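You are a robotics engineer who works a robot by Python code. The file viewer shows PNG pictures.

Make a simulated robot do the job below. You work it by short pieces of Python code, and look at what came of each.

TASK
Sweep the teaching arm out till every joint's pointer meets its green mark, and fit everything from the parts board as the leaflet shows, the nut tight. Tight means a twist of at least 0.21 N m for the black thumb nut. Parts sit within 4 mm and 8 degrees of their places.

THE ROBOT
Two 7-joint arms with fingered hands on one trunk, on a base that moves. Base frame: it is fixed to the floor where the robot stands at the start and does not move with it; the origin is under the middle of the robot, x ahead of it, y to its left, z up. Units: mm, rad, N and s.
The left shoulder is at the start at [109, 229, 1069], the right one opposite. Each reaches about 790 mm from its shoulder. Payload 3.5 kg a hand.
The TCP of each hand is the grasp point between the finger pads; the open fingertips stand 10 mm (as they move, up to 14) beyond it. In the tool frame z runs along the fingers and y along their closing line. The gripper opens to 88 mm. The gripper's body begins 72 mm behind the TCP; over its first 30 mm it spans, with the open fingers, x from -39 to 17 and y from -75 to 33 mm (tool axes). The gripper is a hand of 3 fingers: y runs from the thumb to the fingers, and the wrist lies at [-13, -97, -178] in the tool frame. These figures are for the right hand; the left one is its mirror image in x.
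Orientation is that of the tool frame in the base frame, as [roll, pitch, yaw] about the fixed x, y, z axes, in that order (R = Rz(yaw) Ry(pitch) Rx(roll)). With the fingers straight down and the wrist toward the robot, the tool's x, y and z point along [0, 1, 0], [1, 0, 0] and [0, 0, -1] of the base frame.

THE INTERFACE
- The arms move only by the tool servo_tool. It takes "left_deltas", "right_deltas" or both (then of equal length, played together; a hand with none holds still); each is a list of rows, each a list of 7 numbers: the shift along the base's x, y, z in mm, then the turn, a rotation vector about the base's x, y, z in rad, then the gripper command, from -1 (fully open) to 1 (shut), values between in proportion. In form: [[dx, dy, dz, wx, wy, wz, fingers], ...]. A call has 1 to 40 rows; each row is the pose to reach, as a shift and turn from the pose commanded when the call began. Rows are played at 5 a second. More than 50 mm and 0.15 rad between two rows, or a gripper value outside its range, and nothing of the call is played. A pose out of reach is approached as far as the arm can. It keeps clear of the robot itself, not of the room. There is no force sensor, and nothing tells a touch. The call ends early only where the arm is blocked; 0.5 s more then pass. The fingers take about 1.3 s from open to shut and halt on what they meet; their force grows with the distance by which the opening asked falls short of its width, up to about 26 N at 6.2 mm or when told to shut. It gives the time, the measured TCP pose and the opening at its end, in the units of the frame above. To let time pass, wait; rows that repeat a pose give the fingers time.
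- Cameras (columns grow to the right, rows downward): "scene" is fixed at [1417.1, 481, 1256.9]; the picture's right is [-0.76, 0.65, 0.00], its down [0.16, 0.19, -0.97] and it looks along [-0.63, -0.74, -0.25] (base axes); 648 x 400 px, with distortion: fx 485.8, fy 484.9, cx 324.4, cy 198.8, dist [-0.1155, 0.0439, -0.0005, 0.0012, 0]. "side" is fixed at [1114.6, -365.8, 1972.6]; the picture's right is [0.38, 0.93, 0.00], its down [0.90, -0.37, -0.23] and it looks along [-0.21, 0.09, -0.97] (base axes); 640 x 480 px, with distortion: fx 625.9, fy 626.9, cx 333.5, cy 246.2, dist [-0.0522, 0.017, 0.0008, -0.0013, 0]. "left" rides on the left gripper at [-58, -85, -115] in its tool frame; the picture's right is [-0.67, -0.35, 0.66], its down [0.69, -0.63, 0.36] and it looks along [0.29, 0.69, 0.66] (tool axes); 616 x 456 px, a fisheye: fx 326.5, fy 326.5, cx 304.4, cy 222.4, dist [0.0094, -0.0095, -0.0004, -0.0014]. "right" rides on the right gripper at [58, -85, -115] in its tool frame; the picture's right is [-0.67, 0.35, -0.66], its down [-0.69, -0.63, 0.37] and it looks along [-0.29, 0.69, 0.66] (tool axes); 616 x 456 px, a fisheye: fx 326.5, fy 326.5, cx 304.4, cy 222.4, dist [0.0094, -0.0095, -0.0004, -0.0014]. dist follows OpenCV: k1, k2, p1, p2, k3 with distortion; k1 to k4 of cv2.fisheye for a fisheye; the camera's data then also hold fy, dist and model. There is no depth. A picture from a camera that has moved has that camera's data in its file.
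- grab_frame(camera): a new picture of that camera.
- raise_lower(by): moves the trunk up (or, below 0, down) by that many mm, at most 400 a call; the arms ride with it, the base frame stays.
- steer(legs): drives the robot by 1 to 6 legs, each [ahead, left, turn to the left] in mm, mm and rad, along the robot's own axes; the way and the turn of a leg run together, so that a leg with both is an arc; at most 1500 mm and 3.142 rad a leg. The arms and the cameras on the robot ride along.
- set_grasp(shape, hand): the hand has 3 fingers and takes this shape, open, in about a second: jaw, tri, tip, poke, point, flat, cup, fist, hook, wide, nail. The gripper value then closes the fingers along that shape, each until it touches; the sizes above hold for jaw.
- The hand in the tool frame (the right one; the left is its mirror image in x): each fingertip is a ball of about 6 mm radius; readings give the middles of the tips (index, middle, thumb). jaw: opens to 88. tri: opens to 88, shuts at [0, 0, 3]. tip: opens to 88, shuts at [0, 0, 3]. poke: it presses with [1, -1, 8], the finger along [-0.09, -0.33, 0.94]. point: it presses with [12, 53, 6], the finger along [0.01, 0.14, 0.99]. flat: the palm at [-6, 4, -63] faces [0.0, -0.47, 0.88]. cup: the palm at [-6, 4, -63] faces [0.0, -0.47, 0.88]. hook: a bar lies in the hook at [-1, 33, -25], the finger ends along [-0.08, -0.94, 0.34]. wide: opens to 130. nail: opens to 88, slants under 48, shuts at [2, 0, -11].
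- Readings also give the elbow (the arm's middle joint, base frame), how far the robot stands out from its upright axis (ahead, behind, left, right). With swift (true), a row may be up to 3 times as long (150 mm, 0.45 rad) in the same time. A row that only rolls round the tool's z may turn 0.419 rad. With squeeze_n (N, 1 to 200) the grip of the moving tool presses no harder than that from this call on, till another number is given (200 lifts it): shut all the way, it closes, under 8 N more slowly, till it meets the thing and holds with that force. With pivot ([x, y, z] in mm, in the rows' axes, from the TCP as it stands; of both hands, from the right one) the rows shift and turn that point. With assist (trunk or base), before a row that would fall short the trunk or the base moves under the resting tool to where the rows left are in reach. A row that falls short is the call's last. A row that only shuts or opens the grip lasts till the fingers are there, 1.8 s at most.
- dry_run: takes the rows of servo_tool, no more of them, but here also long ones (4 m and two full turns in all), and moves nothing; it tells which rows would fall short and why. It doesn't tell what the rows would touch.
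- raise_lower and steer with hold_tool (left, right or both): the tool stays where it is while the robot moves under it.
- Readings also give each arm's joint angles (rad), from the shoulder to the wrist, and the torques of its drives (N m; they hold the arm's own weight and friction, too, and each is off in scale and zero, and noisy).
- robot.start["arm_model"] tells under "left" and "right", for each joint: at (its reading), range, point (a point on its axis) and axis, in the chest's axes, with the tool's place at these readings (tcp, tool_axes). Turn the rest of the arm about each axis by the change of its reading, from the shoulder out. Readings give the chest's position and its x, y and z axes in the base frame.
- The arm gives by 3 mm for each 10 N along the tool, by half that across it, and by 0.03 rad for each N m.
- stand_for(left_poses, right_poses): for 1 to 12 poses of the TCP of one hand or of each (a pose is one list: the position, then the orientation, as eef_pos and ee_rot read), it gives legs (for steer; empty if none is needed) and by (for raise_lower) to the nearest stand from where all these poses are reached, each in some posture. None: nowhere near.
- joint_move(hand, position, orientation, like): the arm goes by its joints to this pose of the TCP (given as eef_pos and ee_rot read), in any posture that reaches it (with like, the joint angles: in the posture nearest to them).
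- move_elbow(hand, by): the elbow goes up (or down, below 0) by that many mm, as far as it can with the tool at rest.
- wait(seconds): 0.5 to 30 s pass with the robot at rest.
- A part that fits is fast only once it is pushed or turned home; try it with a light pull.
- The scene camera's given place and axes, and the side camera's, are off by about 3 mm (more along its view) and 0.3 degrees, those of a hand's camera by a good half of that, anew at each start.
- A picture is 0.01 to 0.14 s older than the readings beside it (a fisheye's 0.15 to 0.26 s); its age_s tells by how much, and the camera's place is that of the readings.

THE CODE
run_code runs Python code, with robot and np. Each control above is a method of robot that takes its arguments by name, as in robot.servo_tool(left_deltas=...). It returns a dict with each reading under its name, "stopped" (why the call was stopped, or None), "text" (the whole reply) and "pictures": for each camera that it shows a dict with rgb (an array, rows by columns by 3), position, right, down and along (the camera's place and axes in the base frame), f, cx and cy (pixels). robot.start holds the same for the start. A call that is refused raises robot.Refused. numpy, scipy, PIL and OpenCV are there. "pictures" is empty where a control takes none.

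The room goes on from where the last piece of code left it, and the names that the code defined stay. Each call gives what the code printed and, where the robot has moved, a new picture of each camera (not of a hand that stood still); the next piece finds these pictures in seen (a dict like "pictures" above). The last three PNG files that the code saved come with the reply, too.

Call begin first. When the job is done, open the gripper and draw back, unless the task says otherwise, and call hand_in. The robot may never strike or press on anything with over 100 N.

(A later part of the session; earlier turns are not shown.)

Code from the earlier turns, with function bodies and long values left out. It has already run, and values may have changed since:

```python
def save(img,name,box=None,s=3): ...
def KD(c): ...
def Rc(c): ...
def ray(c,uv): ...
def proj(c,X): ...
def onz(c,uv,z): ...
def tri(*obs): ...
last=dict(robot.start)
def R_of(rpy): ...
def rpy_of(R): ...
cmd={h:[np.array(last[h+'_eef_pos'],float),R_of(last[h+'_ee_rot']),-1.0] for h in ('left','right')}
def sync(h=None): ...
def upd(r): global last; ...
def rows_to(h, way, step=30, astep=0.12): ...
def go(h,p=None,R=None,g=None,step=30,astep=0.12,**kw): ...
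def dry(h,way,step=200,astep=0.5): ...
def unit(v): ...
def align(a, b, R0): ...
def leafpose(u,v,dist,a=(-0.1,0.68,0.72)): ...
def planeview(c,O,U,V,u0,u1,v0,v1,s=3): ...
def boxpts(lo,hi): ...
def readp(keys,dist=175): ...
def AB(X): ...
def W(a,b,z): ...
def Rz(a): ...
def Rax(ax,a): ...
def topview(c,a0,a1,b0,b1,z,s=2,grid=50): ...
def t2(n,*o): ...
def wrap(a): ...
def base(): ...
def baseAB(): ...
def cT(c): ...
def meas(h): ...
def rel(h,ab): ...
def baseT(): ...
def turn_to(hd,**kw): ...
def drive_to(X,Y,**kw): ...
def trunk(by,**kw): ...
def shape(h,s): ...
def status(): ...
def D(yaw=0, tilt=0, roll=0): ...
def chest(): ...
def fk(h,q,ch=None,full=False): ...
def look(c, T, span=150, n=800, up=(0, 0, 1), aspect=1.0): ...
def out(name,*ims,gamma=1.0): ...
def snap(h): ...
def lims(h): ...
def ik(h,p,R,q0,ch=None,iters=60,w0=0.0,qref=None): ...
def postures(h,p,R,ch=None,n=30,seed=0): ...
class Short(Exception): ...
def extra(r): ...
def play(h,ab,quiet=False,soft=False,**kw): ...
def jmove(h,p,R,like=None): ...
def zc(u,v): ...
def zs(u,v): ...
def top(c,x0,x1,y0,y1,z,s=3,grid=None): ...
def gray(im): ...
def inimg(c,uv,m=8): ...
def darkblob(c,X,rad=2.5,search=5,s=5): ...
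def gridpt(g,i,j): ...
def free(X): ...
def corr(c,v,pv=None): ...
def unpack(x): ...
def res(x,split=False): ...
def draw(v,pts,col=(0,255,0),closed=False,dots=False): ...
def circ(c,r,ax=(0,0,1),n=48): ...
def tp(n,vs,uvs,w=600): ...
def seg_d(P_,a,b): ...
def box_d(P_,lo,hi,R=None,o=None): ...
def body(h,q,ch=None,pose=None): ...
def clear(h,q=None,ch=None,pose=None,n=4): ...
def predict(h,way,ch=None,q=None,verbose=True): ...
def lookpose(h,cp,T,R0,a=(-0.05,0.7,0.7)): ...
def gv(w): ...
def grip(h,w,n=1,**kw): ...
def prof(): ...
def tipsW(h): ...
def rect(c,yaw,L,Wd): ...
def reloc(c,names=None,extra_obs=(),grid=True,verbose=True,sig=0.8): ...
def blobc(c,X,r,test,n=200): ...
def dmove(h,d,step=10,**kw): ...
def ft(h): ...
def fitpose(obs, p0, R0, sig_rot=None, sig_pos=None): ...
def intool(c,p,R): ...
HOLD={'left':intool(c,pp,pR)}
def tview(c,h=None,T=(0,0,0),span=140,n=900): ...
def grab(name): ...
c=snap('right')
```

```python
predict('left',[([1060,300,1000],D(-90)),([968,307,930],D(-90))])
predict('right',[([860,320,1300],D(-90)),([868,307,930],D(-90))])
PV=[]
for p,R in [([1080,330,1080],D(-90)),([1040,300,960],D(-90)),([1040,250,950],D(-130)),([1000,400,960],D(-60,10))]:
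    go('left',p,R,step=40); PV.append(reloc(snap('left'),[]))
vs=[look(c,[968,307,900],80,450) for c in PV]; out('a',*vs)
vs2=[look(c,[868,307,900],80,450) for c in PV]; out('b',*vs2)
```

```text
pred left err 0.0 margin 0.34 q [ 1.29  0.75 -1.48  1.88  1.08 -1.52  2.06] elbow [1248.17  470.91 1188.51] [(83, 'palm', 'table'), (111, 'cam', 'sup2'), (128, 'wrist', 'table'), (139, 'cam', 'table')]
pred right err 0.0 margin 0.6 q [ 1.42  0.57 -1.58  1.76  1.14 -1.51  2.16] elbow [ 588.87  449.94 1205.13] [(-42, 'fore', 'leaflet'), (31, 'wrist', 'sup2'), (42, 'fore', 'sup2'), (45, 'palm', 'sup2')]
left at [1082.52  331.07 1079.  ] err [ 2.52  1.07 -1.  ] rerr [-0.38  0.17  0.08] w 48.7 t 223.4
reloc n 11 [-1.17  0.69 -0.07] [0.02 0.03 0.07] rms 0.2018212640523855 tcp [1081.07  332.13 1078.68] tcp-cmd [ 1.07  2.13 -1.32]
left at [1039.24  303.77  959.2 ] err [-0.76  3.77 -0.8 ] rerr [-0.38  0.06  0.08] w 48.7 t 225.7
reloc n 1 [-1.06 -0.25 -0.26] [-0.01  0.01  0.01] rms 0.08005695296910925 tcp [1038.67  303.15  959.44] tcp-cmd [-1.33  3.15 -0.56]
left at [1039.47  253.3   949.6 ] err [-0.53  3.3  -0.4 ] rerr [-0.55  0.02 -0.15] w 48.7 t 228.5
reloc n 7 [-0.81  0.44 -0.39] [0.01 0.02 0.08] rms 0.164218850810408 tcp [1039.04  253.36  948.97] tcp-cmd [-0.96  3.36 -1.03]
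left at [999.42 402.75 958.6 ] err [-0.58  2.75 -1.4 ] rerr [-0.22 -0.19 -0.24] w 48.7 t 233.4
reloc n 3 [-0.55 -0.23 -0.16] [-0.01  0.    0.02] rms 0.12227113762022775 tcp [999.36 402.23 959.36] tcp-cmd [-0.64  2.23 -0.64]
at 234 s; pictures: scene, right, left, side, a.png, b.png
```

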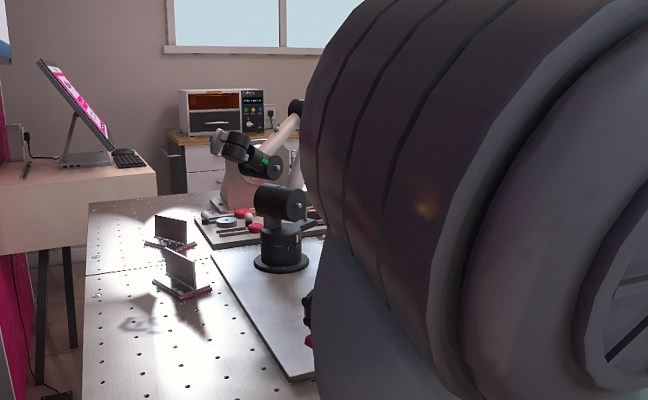

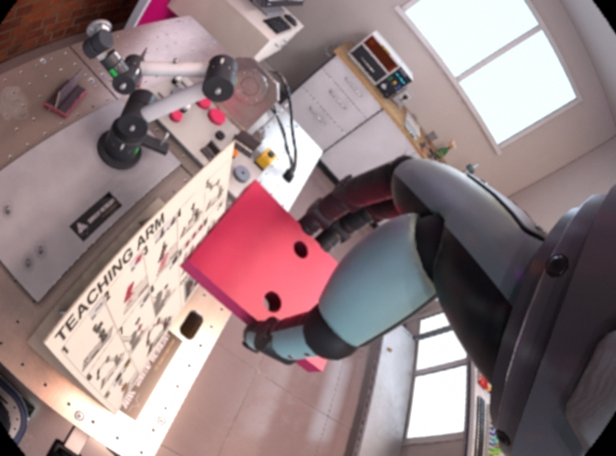

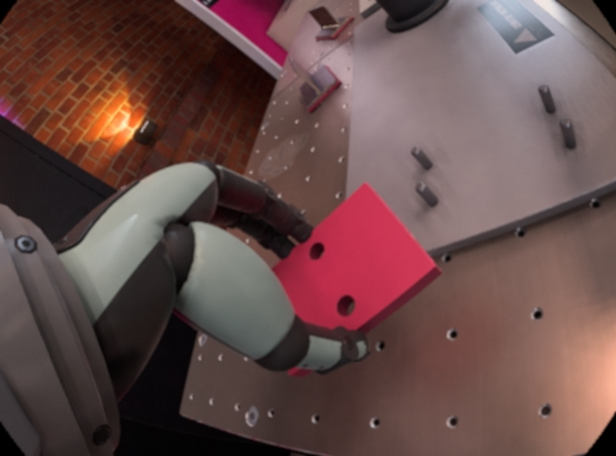

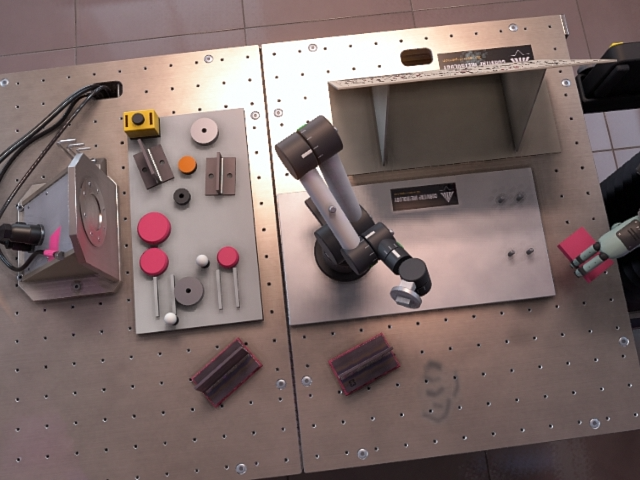

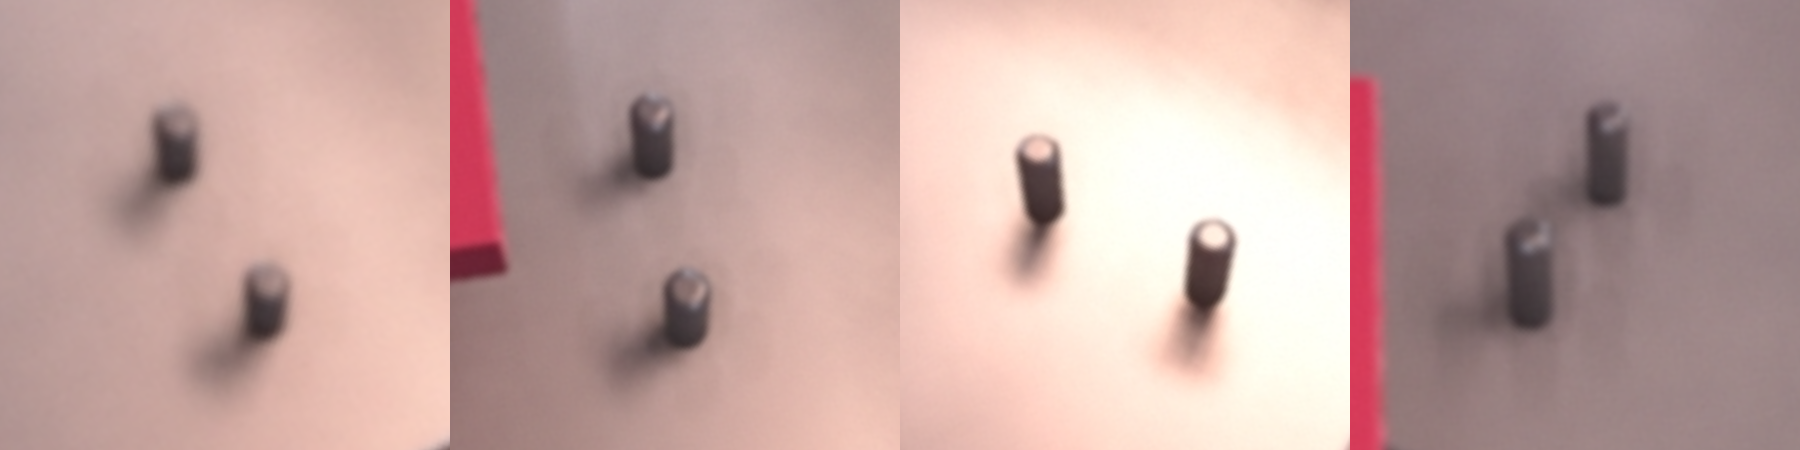

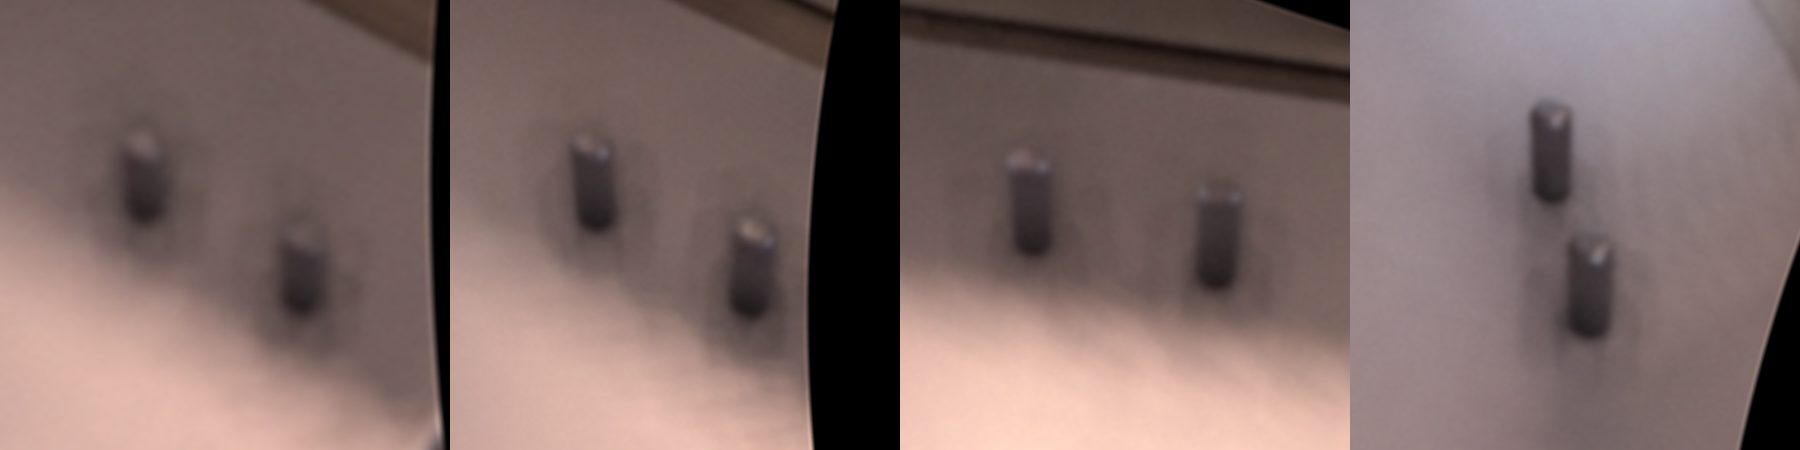

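```python
PA=tp('far a',vs,[(175,119),(651,108),(1038,149),(1608,114)],450)
PB=tp('far b',vs,[(267,279),(688,284),(1213,235),(1529,231)],450)
PC=tp('near a',vs2,[(143,142),(590,141),(1028,157),(1551,110)],450)
PD=tp('near b',vs2,[(303,236),(754,230),(1219,190),(1591,245)],450)
tp('far a bot',vs,[(176,166),(653,162),(1045,207),(1607,191)],450)
tp('far b bot',vs,[(264,320),(686,329),(1205,290),(1530,312)],450)
v=tview(PV[-1]); out('a',v)
```

```text
far a [968.87 290.17 912.62] [0.9, 1.3, 1.2, 0.6]
far b [968.75 323.84 912.59] [0.3, 1.7, 1.7, 0.5]
near a [868.88 289.94 912.49] [1.7, 2.1, 0.3, 0.8]
near b [868.77 323.73 911.71] [0.8, 2.3, 1.4, 0.5]
far a bot [969.04 290.3  893.82] [1.3, 1.5, 1.0, 2.6]
far b bot [969.06 324.19 893.39] [0.4, 0.9, 0.9, 1.4]
at 234 s; pictures: a.png
```

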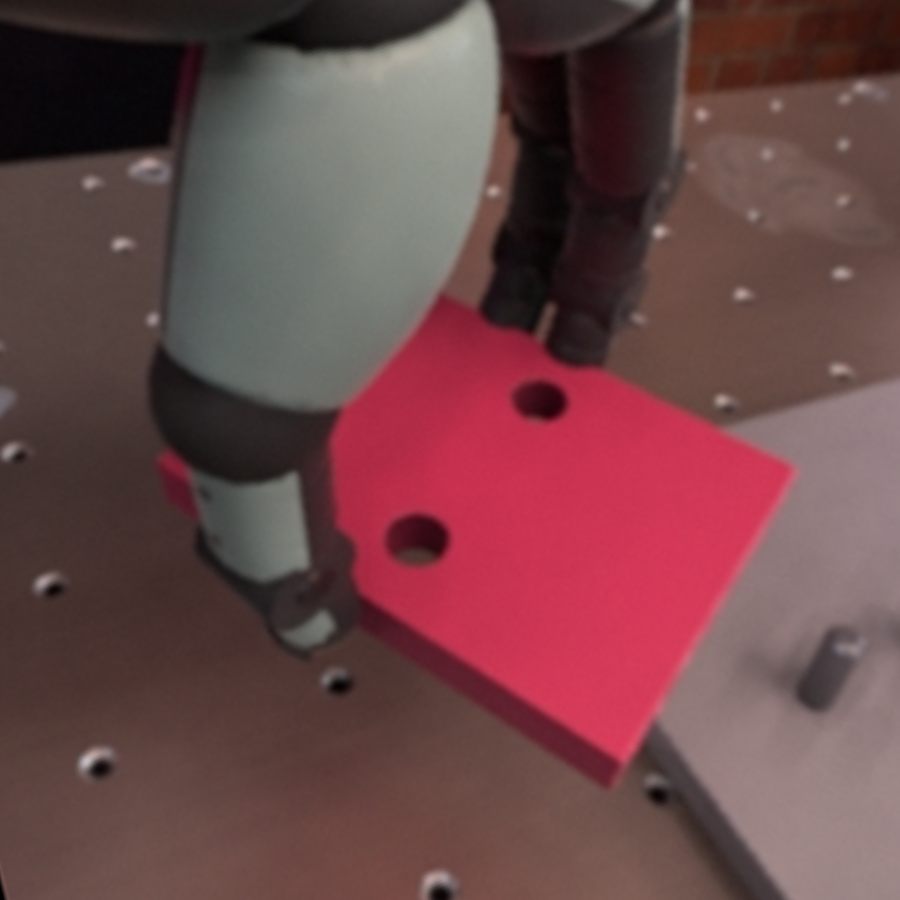

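```python
c=PV[-1]; tp_,tR=c['tool']
pp,pR=fitpose([(v,(28.8,-39.8,0),(797,469)),(v,(-28.8,-39.8,0),(620,761)),(v,(-28.8,39.8,0),(159,459)),(v,(17,0,0),(539,401)),(v,(-17,0,0),(418,539)),(v,(-28.8,-39.8,-8),(612,790)),(v,(28.8,39.8,0),(441,296))],tp_+tR@HOLD['left'][0],tR@HOLD['left'][1])
HOLD['left']=intool(c,pp,pR); print(HOLD['left'])
def toolfor(h,p,R):
    hp,hR=HOLD[h]; tR=R@hR.T; return np.array(p,float)-tR@hp,tR
def objnow(h,c):
    hp,hR=HOLD[h]; p,R=c['tool']; return p+R@hp,R@hR
FAR=np.array([968.85,307.05,912.5]); NEAR=np.array([868.85,306.9,912.5])
off=np.array([-0.8,2.8,-0.8])
p,R=toolfor('left',FAR+[0,0,8+20],Rz(-np.pi/2)); go('left',p-off,R,step=20)
p,R=toolfor('left',FAR+[0,0,8+3],Rz(-np.pi/2)); go('left',p-off,R,step=8)
c=reloc(snap('left'),[]); o,oR=objnow('left',c); print(o-FAR,np.degrees(rpy_of(oR)))
v=tview(c,T=(-25,0,0),span=220,n=1100)
for X in (PA,PB,PC,PD): draw(v,circ([X[0],X[1],912.5],2.5)); draw(v,circ([X[0],X[1],893.3],3.9))
out('a',v)
```

```text
fit p [992.62 399.04 959.98] rpy [ -2.34  -6.96 -64.3 ] res mm [3.05 1.17 1.46 2.26 0.47 0.74 4.97]
(array([-7.44, -0.45, -0.72]), array([[-0.07,  1.  ,  0.05],
       [ 1.  ,  0.07,  0.06],
       [ 0.06,  0.05, -1.  ]]))
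left at [977.4  306.23 941.2 ] err [0.27 1.96 0.22] rerr [-0.23 -0.33  0.32] w 48.7 t 235.6
left at [978.05 307.98 924.4 ] err [0.92 3.7  0.42] rerr [-0.11 -0.38 -0.19] w 48.7 t 236.5
no landmarks
[ 1.46  0.81 11.8 ] [  0.34  -0.15 -90.21]
at 237 s; pictures: scene, left, side, a.png
```

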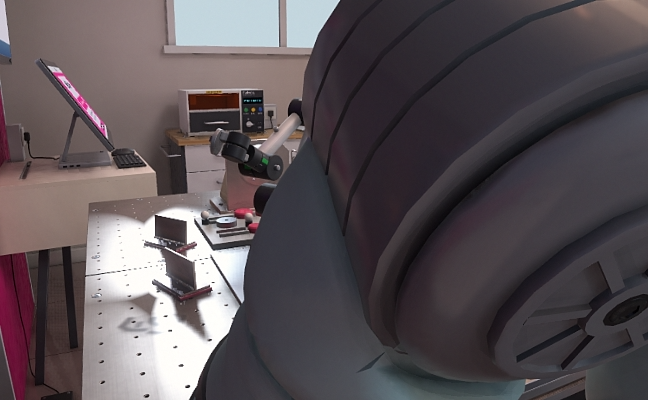

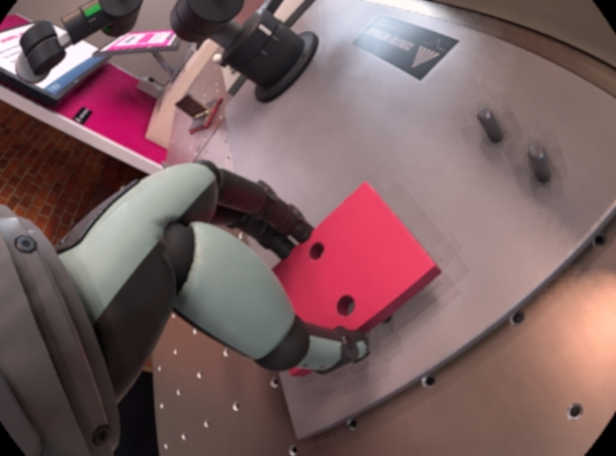

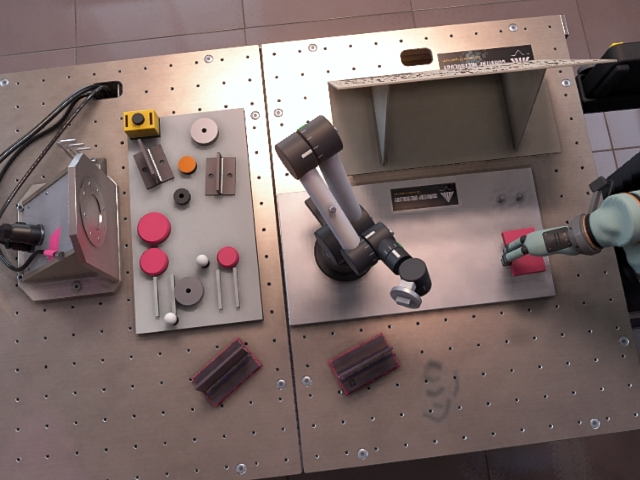

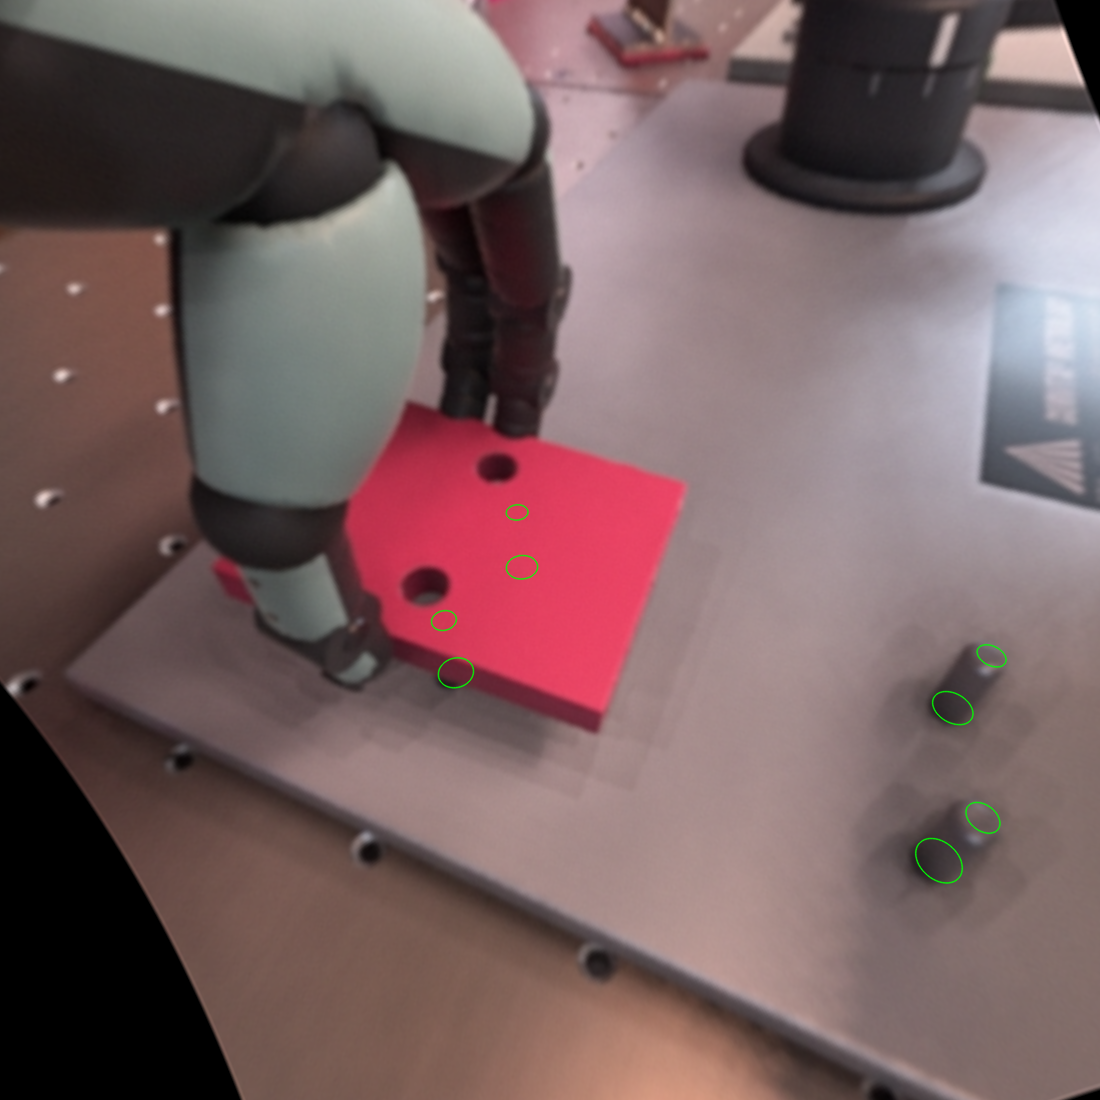

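```python
def free(X):
    x,y=X[:2]
    if 630<x<1050 and -388<y<-150: return False
    if 590<x<800 and -5<y<430: return False
    if 800<x<1065 and -120<y<370: return False
    if 690<x<1000 and y<-400: return False
    return True
c=PV[-1]; v=tview(c); tp_,tR=c['tool']
pp,pR=fitpose([(v,(28.8,-39.8,0),(797,469)),(v,(-28.8,-39.8,0),(620,761)),(v,(-28.8,39.8,0),(159,459)),(v,(17,0,0),(539,401)),(v,(-17,0,0),(418,539)),(v,(-28.8,-39.8,-8),(612,790))],tp_+tR@HOLD['left'][0],tR@HOLD['left'][1])
HOLD['left']=intool(c,pp,pR); print(HOLD['left'])
off=np.array([0.5,3.2,0.3])
p,R=toolfor('left',FAR+[0,0,8+3],Rz(-np.pi/2)); go('left',p-off,R,step=8)
c=reloc(snap('left'),[]); o,oR=objnow('left',c); print(o-FAR,np.degrees(rpy_of(oR)))
v=tview(c,T=(-25,0,0),span=220,n=1100)
for X in (PA,PB,PC,PD): draw(v,circ([X[0],X[1],912.5],2.5)); draw(v,circ([X[0],X[1],893.3],3.9))
out('a',v)
```

```text
fit p [994.08 399.17 959.51] rpy [  3.18  -9.98 -60.9 ] res mm [0.26 0.31 0.27 0.24 0.13 0.57]
(array([-6.1 ,  0.06, -0.15]), array([[-0.01,  1.  , -0.05],
       [ 1.  ,  0.01,  0.  ],
       [ 0.01, -0.05, -1.  ]]))
left at [974.99 307.42 922.3 ] err [ 0.55  3.44 -0.43] rerr [-0.15 -0.36 -0.17] w 48.7 t 237.8
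reloc n 1 [-1.05 -0.26 -0.01] [-0.    0.01  0.02] rms 0.05053540676989852 tcp [973.74 307.13 921.48] tcp-cmd [-0.69  3.16 -1.26]
[-1.2  -0.03  9.41] [  0.33  -0.17 -90.07]
at 238 s; pictures: scene, left, side, a.png
```

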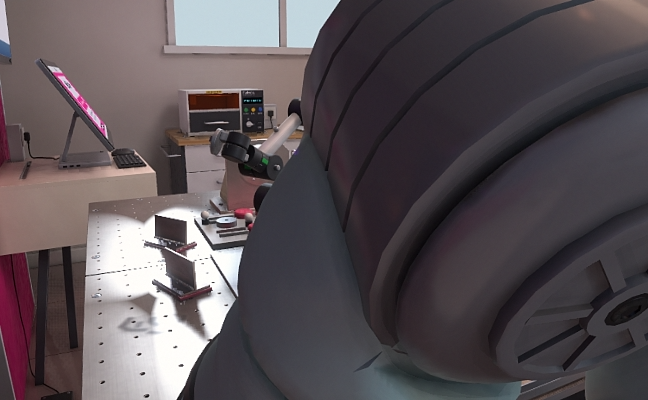

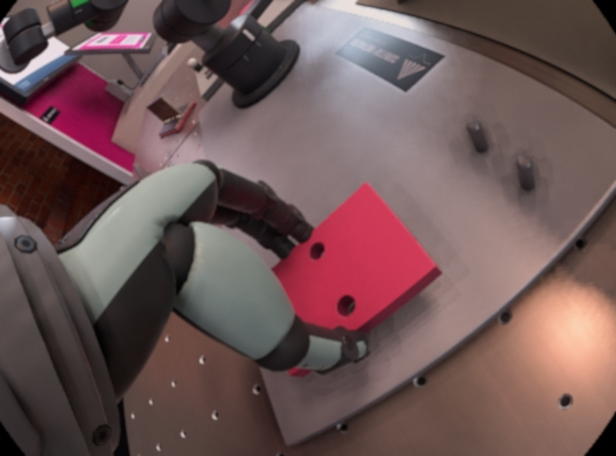

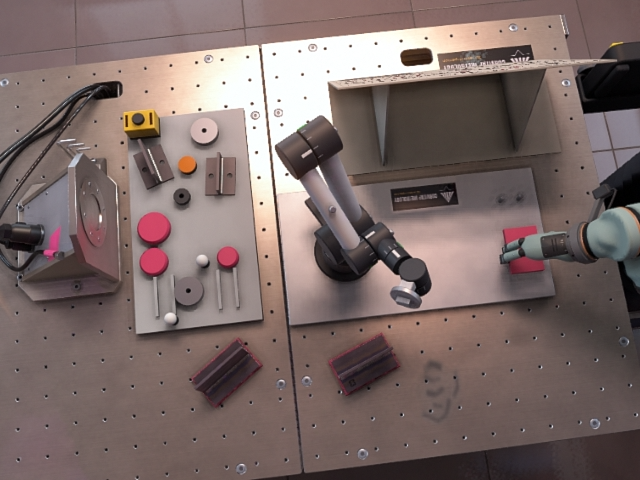

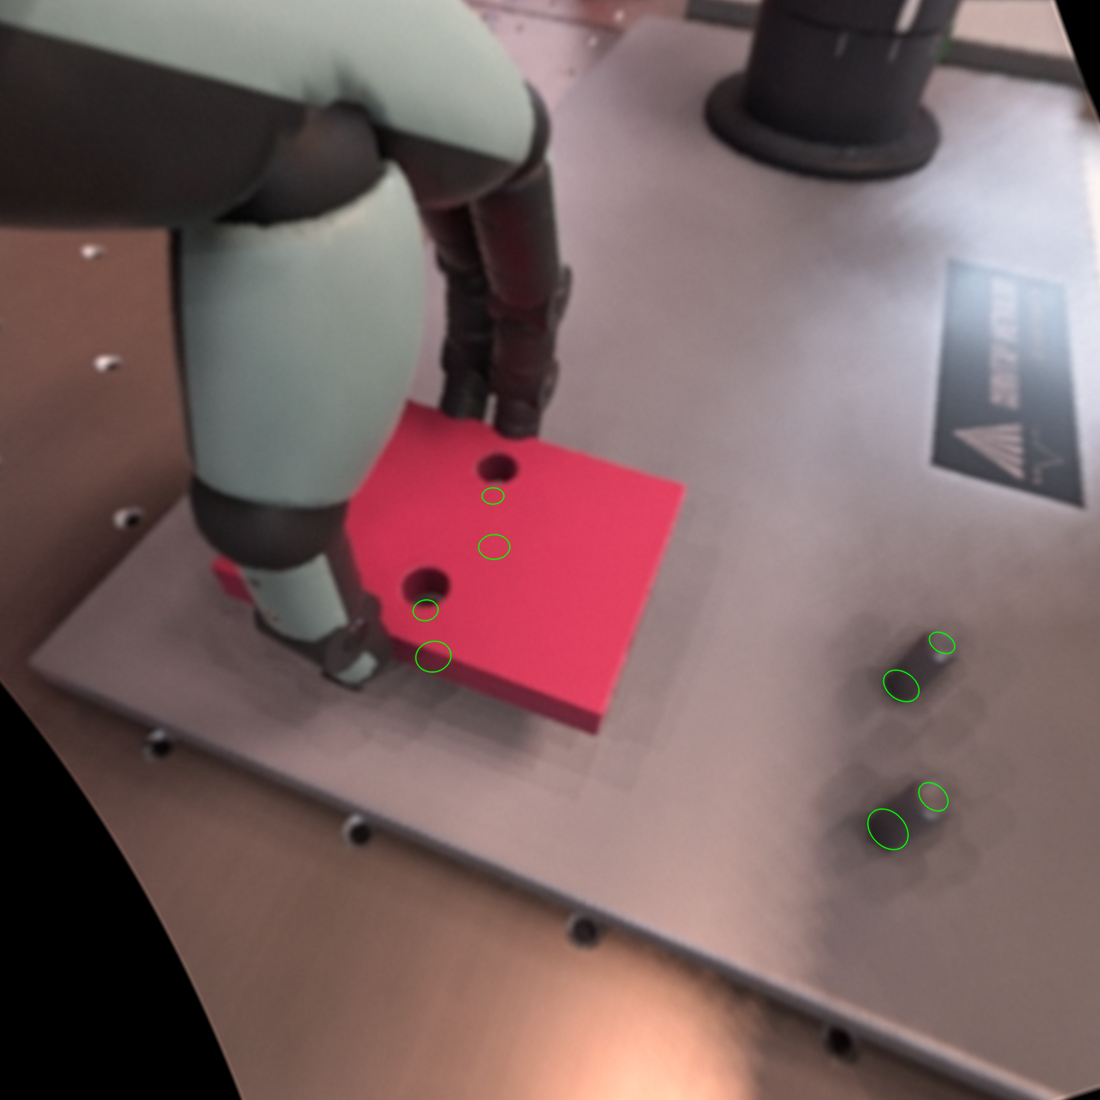

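```python
dmove('left',[0.9,0,0])
for i in range(3): dmove('left',[0,0,-2.5]); 
ft('left')
c=reloc(snap('left'),[]); o,oR=objnow('left',c); print(o-FAR,np.degrees(rpy_of(oR)))
v=tview(c); out('a',v)
```

```text
left at [974.88 307.07 921.6 ] err [-0.46  3.1  -1.13] rerr [-0.38 -0.42 -0.05] w 48.7 t 238.7
left at [974.89 308.12 920.3 ] err [-0.44  4.14  0.07] rerr [-0.27 -0.42 -0.05] w 48.7 t 239.3
left at [975.8 306.4 916.7] err [ 0.46  2.42 -1.03] rerr [-0.15 -0.36  0.  ] w 48.5 t 239.8
left at [974.3  307.64 914.1 ] err [-1.03  3.66 -1.13] rerr [-0.15 -0.36  0.  ] w 48.5 t 240.3
left tips [[-4.7, 31.5, 2.8], [9.6, 31.9, 2.9], [0.3, -32.2, 1.9]] w 48.5 tq [13.2, 1.84, 3.03, 6.1, -0.22, 0.14, 0.04]
reloc n 1 [-0.19 -1.   -0.08] [-0.01  0.    0.01] rms 0.05327357624375537 tcp [974.69 306.07 914.34] tcp-cmd [-0.64  2.09 -0.9 ]
[-0.24 -1.11  2.27] [  0.37  -0.2  -89.99]
at 241 s; pictures: scene, left, side, a.png
```

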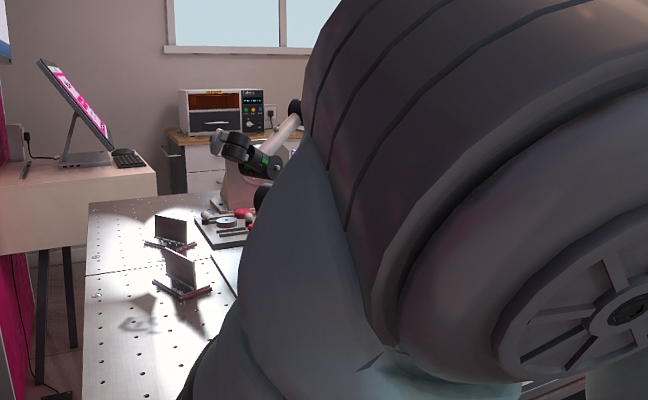

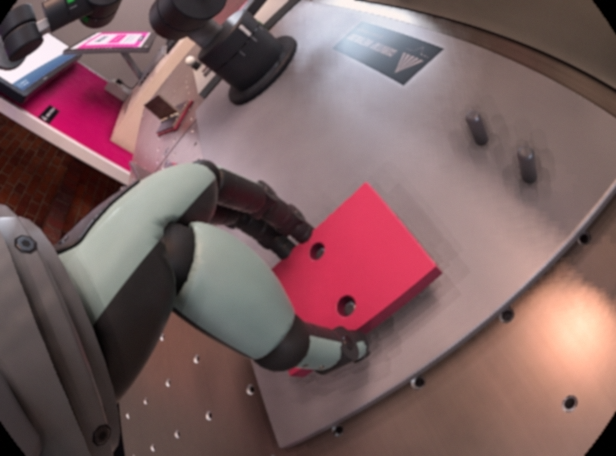

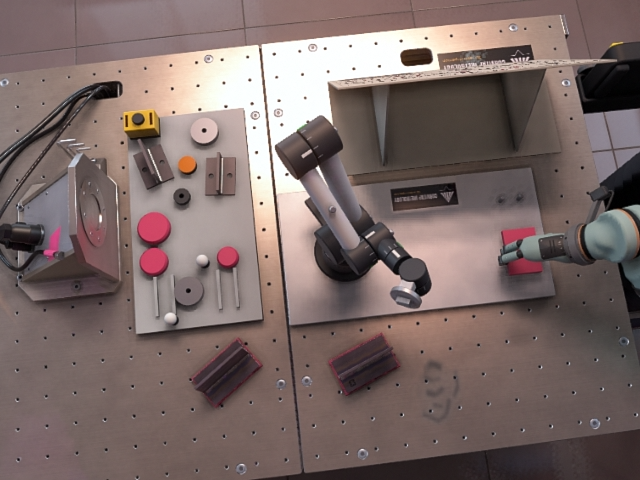

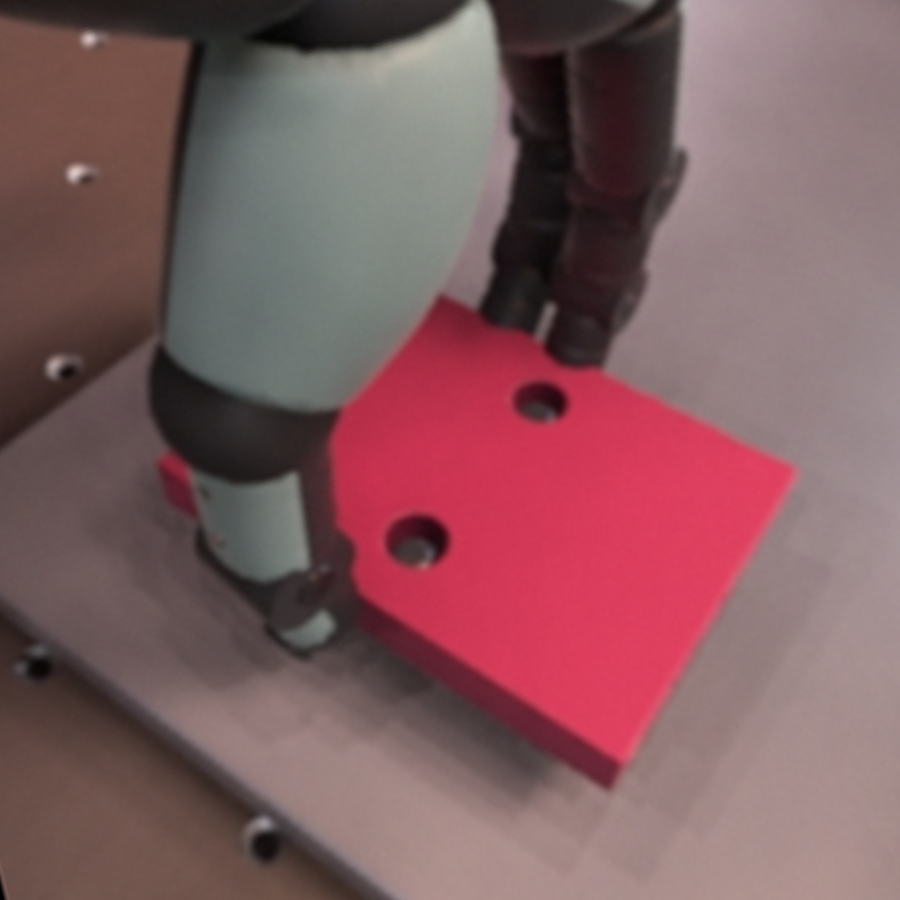

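```python
dmove('left',[0,0,-9],step=3); ft('left')
for i in range(3): dmove('left',[0,0,-2]); ft('left')
c=reloc(snap('left'),[]); o,oR=objnow('left',c); print(o-FAR)
dmove('left',[0,0,6],step=2); ft('left')
c2=reloc(snap('left'),[]); o,oR=objnow('left',c2); print(o-FAR)
out('a',tview(c,n=800),tview(c2,n=800))
```

```text
left at [974.77 306.   905.3 ] err [-0.57  2.03 -0.93] rerr [-0.21 -0.42  0.  ] w 48.5 t 241.7
left tips [[-4.7, 31.5, 2.8], [9.6, 31.9, 2.9], [0.3, -32.2, 1.9]] w 48.5 tq [13.1, 2.16, 3.56, 6.73, -0.22, 0.19, 0.07]
left at [976.19 306.1  903.9 ] err [ 0.86  2.12 -0.33] rerr [-0.21 -0.42  0.  ] w 48.5 t 242.2
left tips [[-4.7, 31.5, 2.8], [9.6, 31.4, 3.5], [0.3, -32.2, 1.9]] w 48.5 tq [13.41, 2.34, 3.28, 5.92, -0.18, 0.21, 0.07]
left at [974.71 306.19 902.  ] err [-0.62  2.22 -0.23] rerr [-0.27 -0.42  0.01] w 48.5 t 242.8
left tips [[-4.7, 31.5, 2.8], [9.6, 31.4, 3.5], [1.0, -32.3, 1.6]] w 48.5 tq [12.4, 1.29, 3.0, 5.93, -0.1, 0.05, 0.07]
left at [974.61 306.17 901.8 ] err [-0.72  2.19  1.57] rerr [-0.44 -0.3   0.02] w 48.5 t 243.0
left tips [[-4.7, 31.5, 2.8], [9.6, 31.4, 3.5], [1.0, -32.3, 1.6]] w 48.5 tq [10.86, 1.04, 2.37, 4.17, -0.03, 0.24, 0.02]
reloc n 1 [-0.74 -0.73 -0.06] [-0.    0.    0.02] rms 0.05206915189175609 tcp [974.68 305.86 901.59] tcp-cmd [-0.66  1.88  1.35]
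[ -0.26  -1.32 -10.49]
left at [975.07 306.4  905.6 ] err [-0.26  2.42 -0.63] rerr [-0.32 -0.3  -0.05] w 48.5 t 244.4
left tips [[-4.7, 31.5, 2.8], [9.6, 31.4, 3.5], [1.0, -32.3, 1.6]] w 48.5 tq [14.23, 0.71, 3.17, 6.15, -0.19, 0.23, 0.08]
reloc n 1 [-1.02 -0.25 -0.01] [-0.    0.    0.02] rms 0.0444235842905573 tcp [974.46 305.82 905.61] tcp-cmd [-0.87  1.84 -0.62]
[-0.47 -1.36 -6.46]
at 245 s; pictures: scene, left, side, a.png
```

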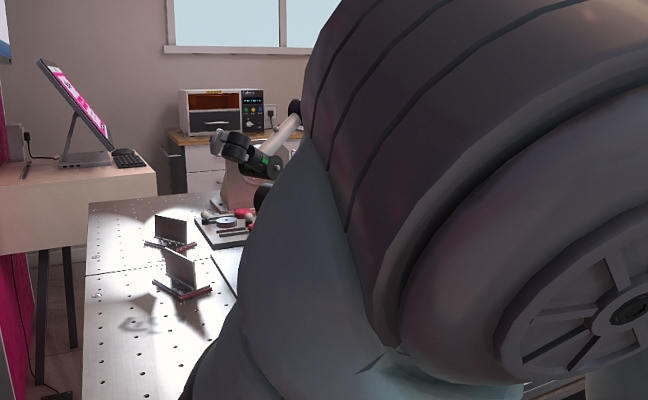

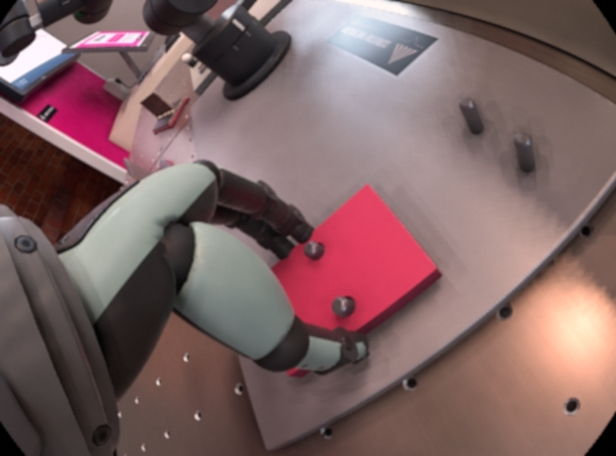

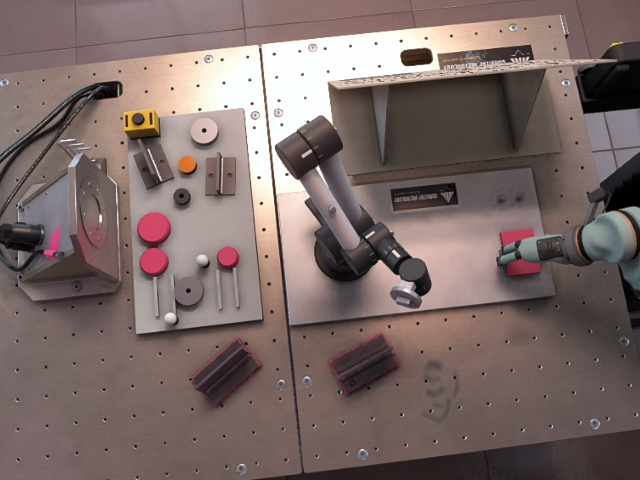

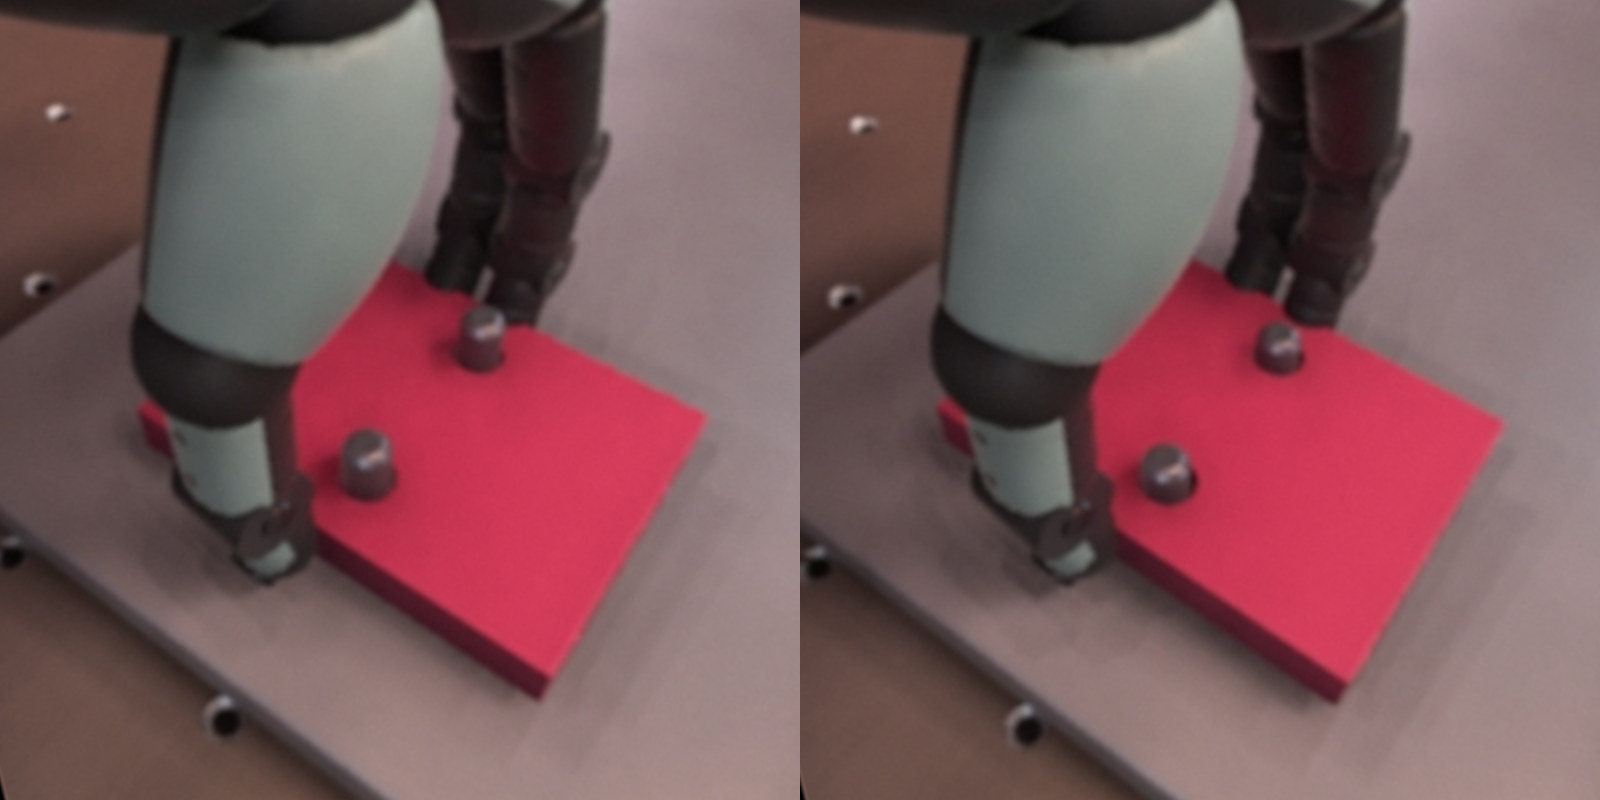

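```python
dmove('left',[0,0,-4.5],step=2)
pg=cmd['left'][0].copy(); Rg=cmd['left'][1].copy()
grip('left',68,2); dmove('left',[0,0,45],step=15)
shape('left','poke'); print(last['left_fingertips'],last['left_grip_width'])
off=np.array([-0.5,2.2,-0.6]); R=D(-90)
def at(R,X,tip): return np.array(X,float)-R@np.array(tip,float)
pk=np.array([-1,-1,8.])
go('left',at(R,[985,307,915],pk)-off,R,step=15); ft('left')
c=snap('left'); out('a',tview(c))
```

```text
left at [975.97 306.14 902.3 ] err [0.64 2.16 0.57] rerr [-0.27 -0.42 -0.05] w 48.7 t 245.7
left at [975.78 306.08 901.9 ] err [0.45 2.11 0.17] rerr [-0.38 -0.42 -0.05] w 69.6 t 247.3
left at [976.21 306.41 947.9 ] err [0.88 2.44 1.17] rerr [-0.21 -0.36 -0.05] w 68.1 t 248.3
[[-2.1, 4.6, 4.6], [7.3, -2.9, -38.3], [-10.5, 2.7, -31.2]] 0.0
left at [987.18 305.48 923.7 ] err [0.68 1.68 0.1 ] rerr [-0.09 -0.17 -0.04] w 0.0 t 250.8
left tips [[-2.0, -0.3, 1.7], [8.1, -4.1, -40.0], [-5.4, -2.9, -34.7]] w 0.0 tq [12.65, 1.76, 3.14, 6.05, -0.09, 0.08, 0.06]
at 251 s; pictures: scene, left, side, a.png
```

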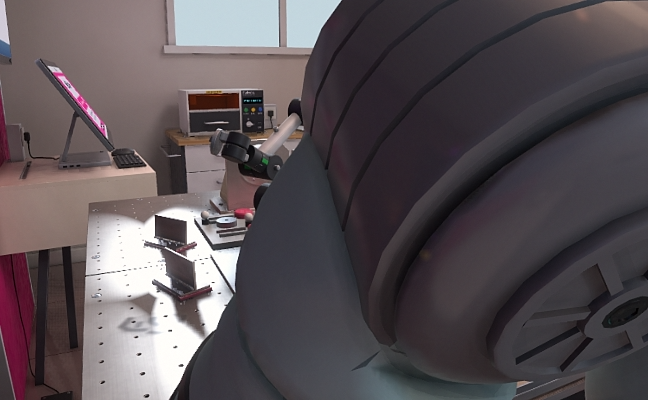

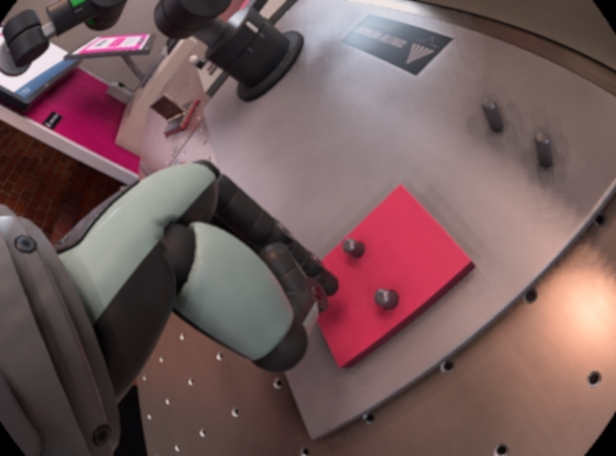

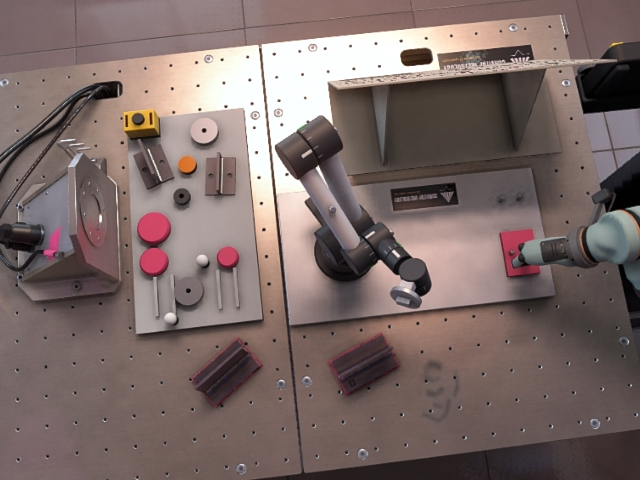

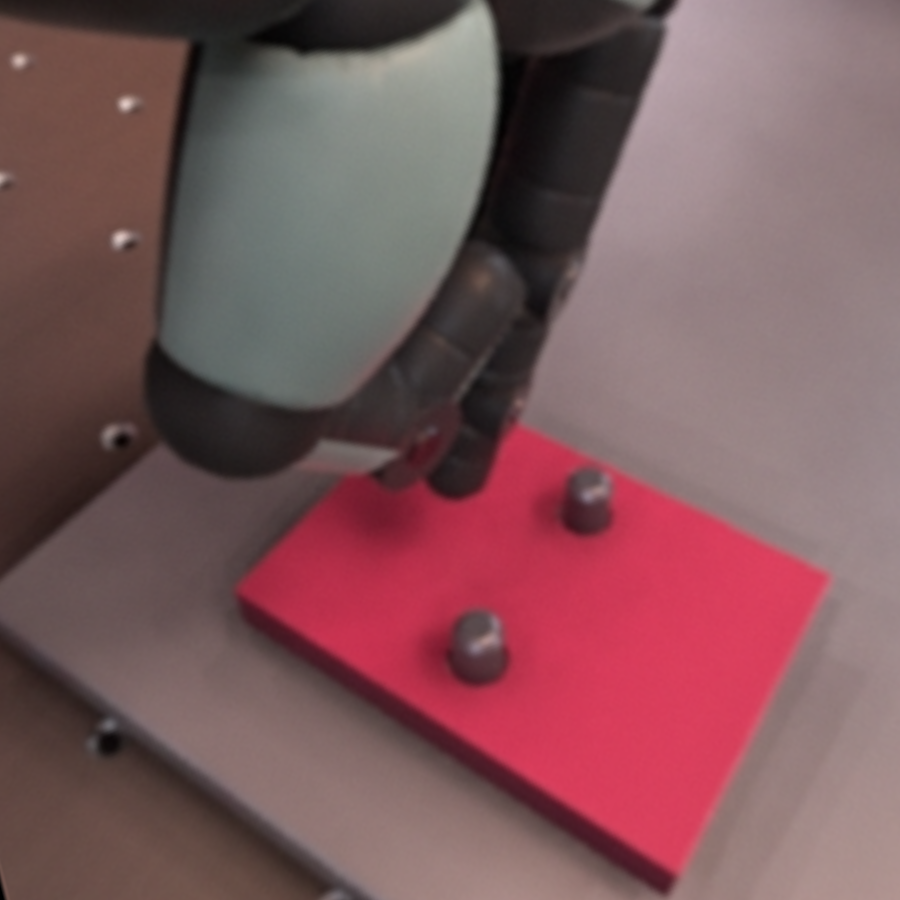

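```python
def tq(h): return np.array(last[h+'_joint torques'],float)
def force(h,t0):
    p,R,pts,axs=fk(h,last[h+'_joint angles'],full=True); J=np.cross(axs,p-pts)/1000
    w=np.array([1,1,1,1,2,2,2.]); return np.linalg.lstsq(J*w[:,None],(tq(h)-t0)*w,rcond=None)[0]
go('left',at(R,[972,307,904],pk)-off,R,step=6); t0=tq('left')
for i in range(4): dmove('left',[0,0,-2.2]); print('F on world',force('left',t0),last['left_fingertips'][0])
dmove('left',[0,0,40],step=15)
shape('left','jaw'); go('left',pg+[0,0,30],Rg,gv(68)); go('left',pg+[0,0,0.5],step=8)
grip('left',0,1,squeeze_n=8); c=snap('left'); t0=tq('left')
dmove('left',[0,0,4],step=2); print(force('left',t0)); c2=snap('left')
out('a',tview(c,n=800),tview(c2,n=800))
```

```text
left at [973.64 306.31 911.2 ] err [ 0.14  2.51 -1.4 ] rerr [-0.03 -0.17  0.02] w 0.0 t 252.3
left at [973.31 305.28 910.  ] err [-0.19  1.48 -0.4 ] rerr [-0.15  0.06  0.08] w 0.0 t 252.7
F on world [-1.75 -2.11 -2.34] [-2.0, -0.3, 1.7]
left at [972.86 305.77 911.8 ] err [-0.64  1.97  3.6 ] rerr [-0.26  0.06  0.08] w 0.0 t 253.3
F on world [ 0.28 -1.02 -6.78] [-1.6, -0.7, 2.0]
left at [972.65 306.13 911.8 ] err [-0.85  2.33  5.8 ] rerr [-0.38 -0.06  0.02] w 0.0 t 253.9
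F on world [ -1.51  -5.79 -14.4 ] [-1.6, -0.7, 2.0]
left at [972.62 306.22 911.3 ] err [-0.88  2.42  7.5 ] rerr [-0.49  0.06  0.02] w 0.0 t 254.4
F on world [ -1.31  -5.28 -21.72] [-1.6, -0.7, 2.0]
left at [972.98 307.16 944.4 ] err [-0.52  3.36  0.6 ] rerr [-0.09 -0.06  0.08] w 0.0 t 255.5
left at [975.18 306.74 932.  ] err [-0.15  2.77  0.27] rerr [-0.32 -0.36  0.01] w 73.0 t 257.1
left at [976.34 305.2  902.1 ] err [ 1.01  1.23 -0.13] rerr [-0.1  -0.01 -0.  ] w 68.7 t 258.2
left at [975.07 306.4  902.4 ] err [-0.26  2.42  0.17] rerr [-0.21 -0.02  0.  ] w 55.2 t 259.7
left at [975.75 305.45 905.1 ] err [ 0.42  1.47 -1.13] rerr [-0.1  -0.01 -0.  ] w 53.4 t 260.9
[-0.19  0.16  3.46]
at 261 s; pictures: scene, left, side, a.png
```

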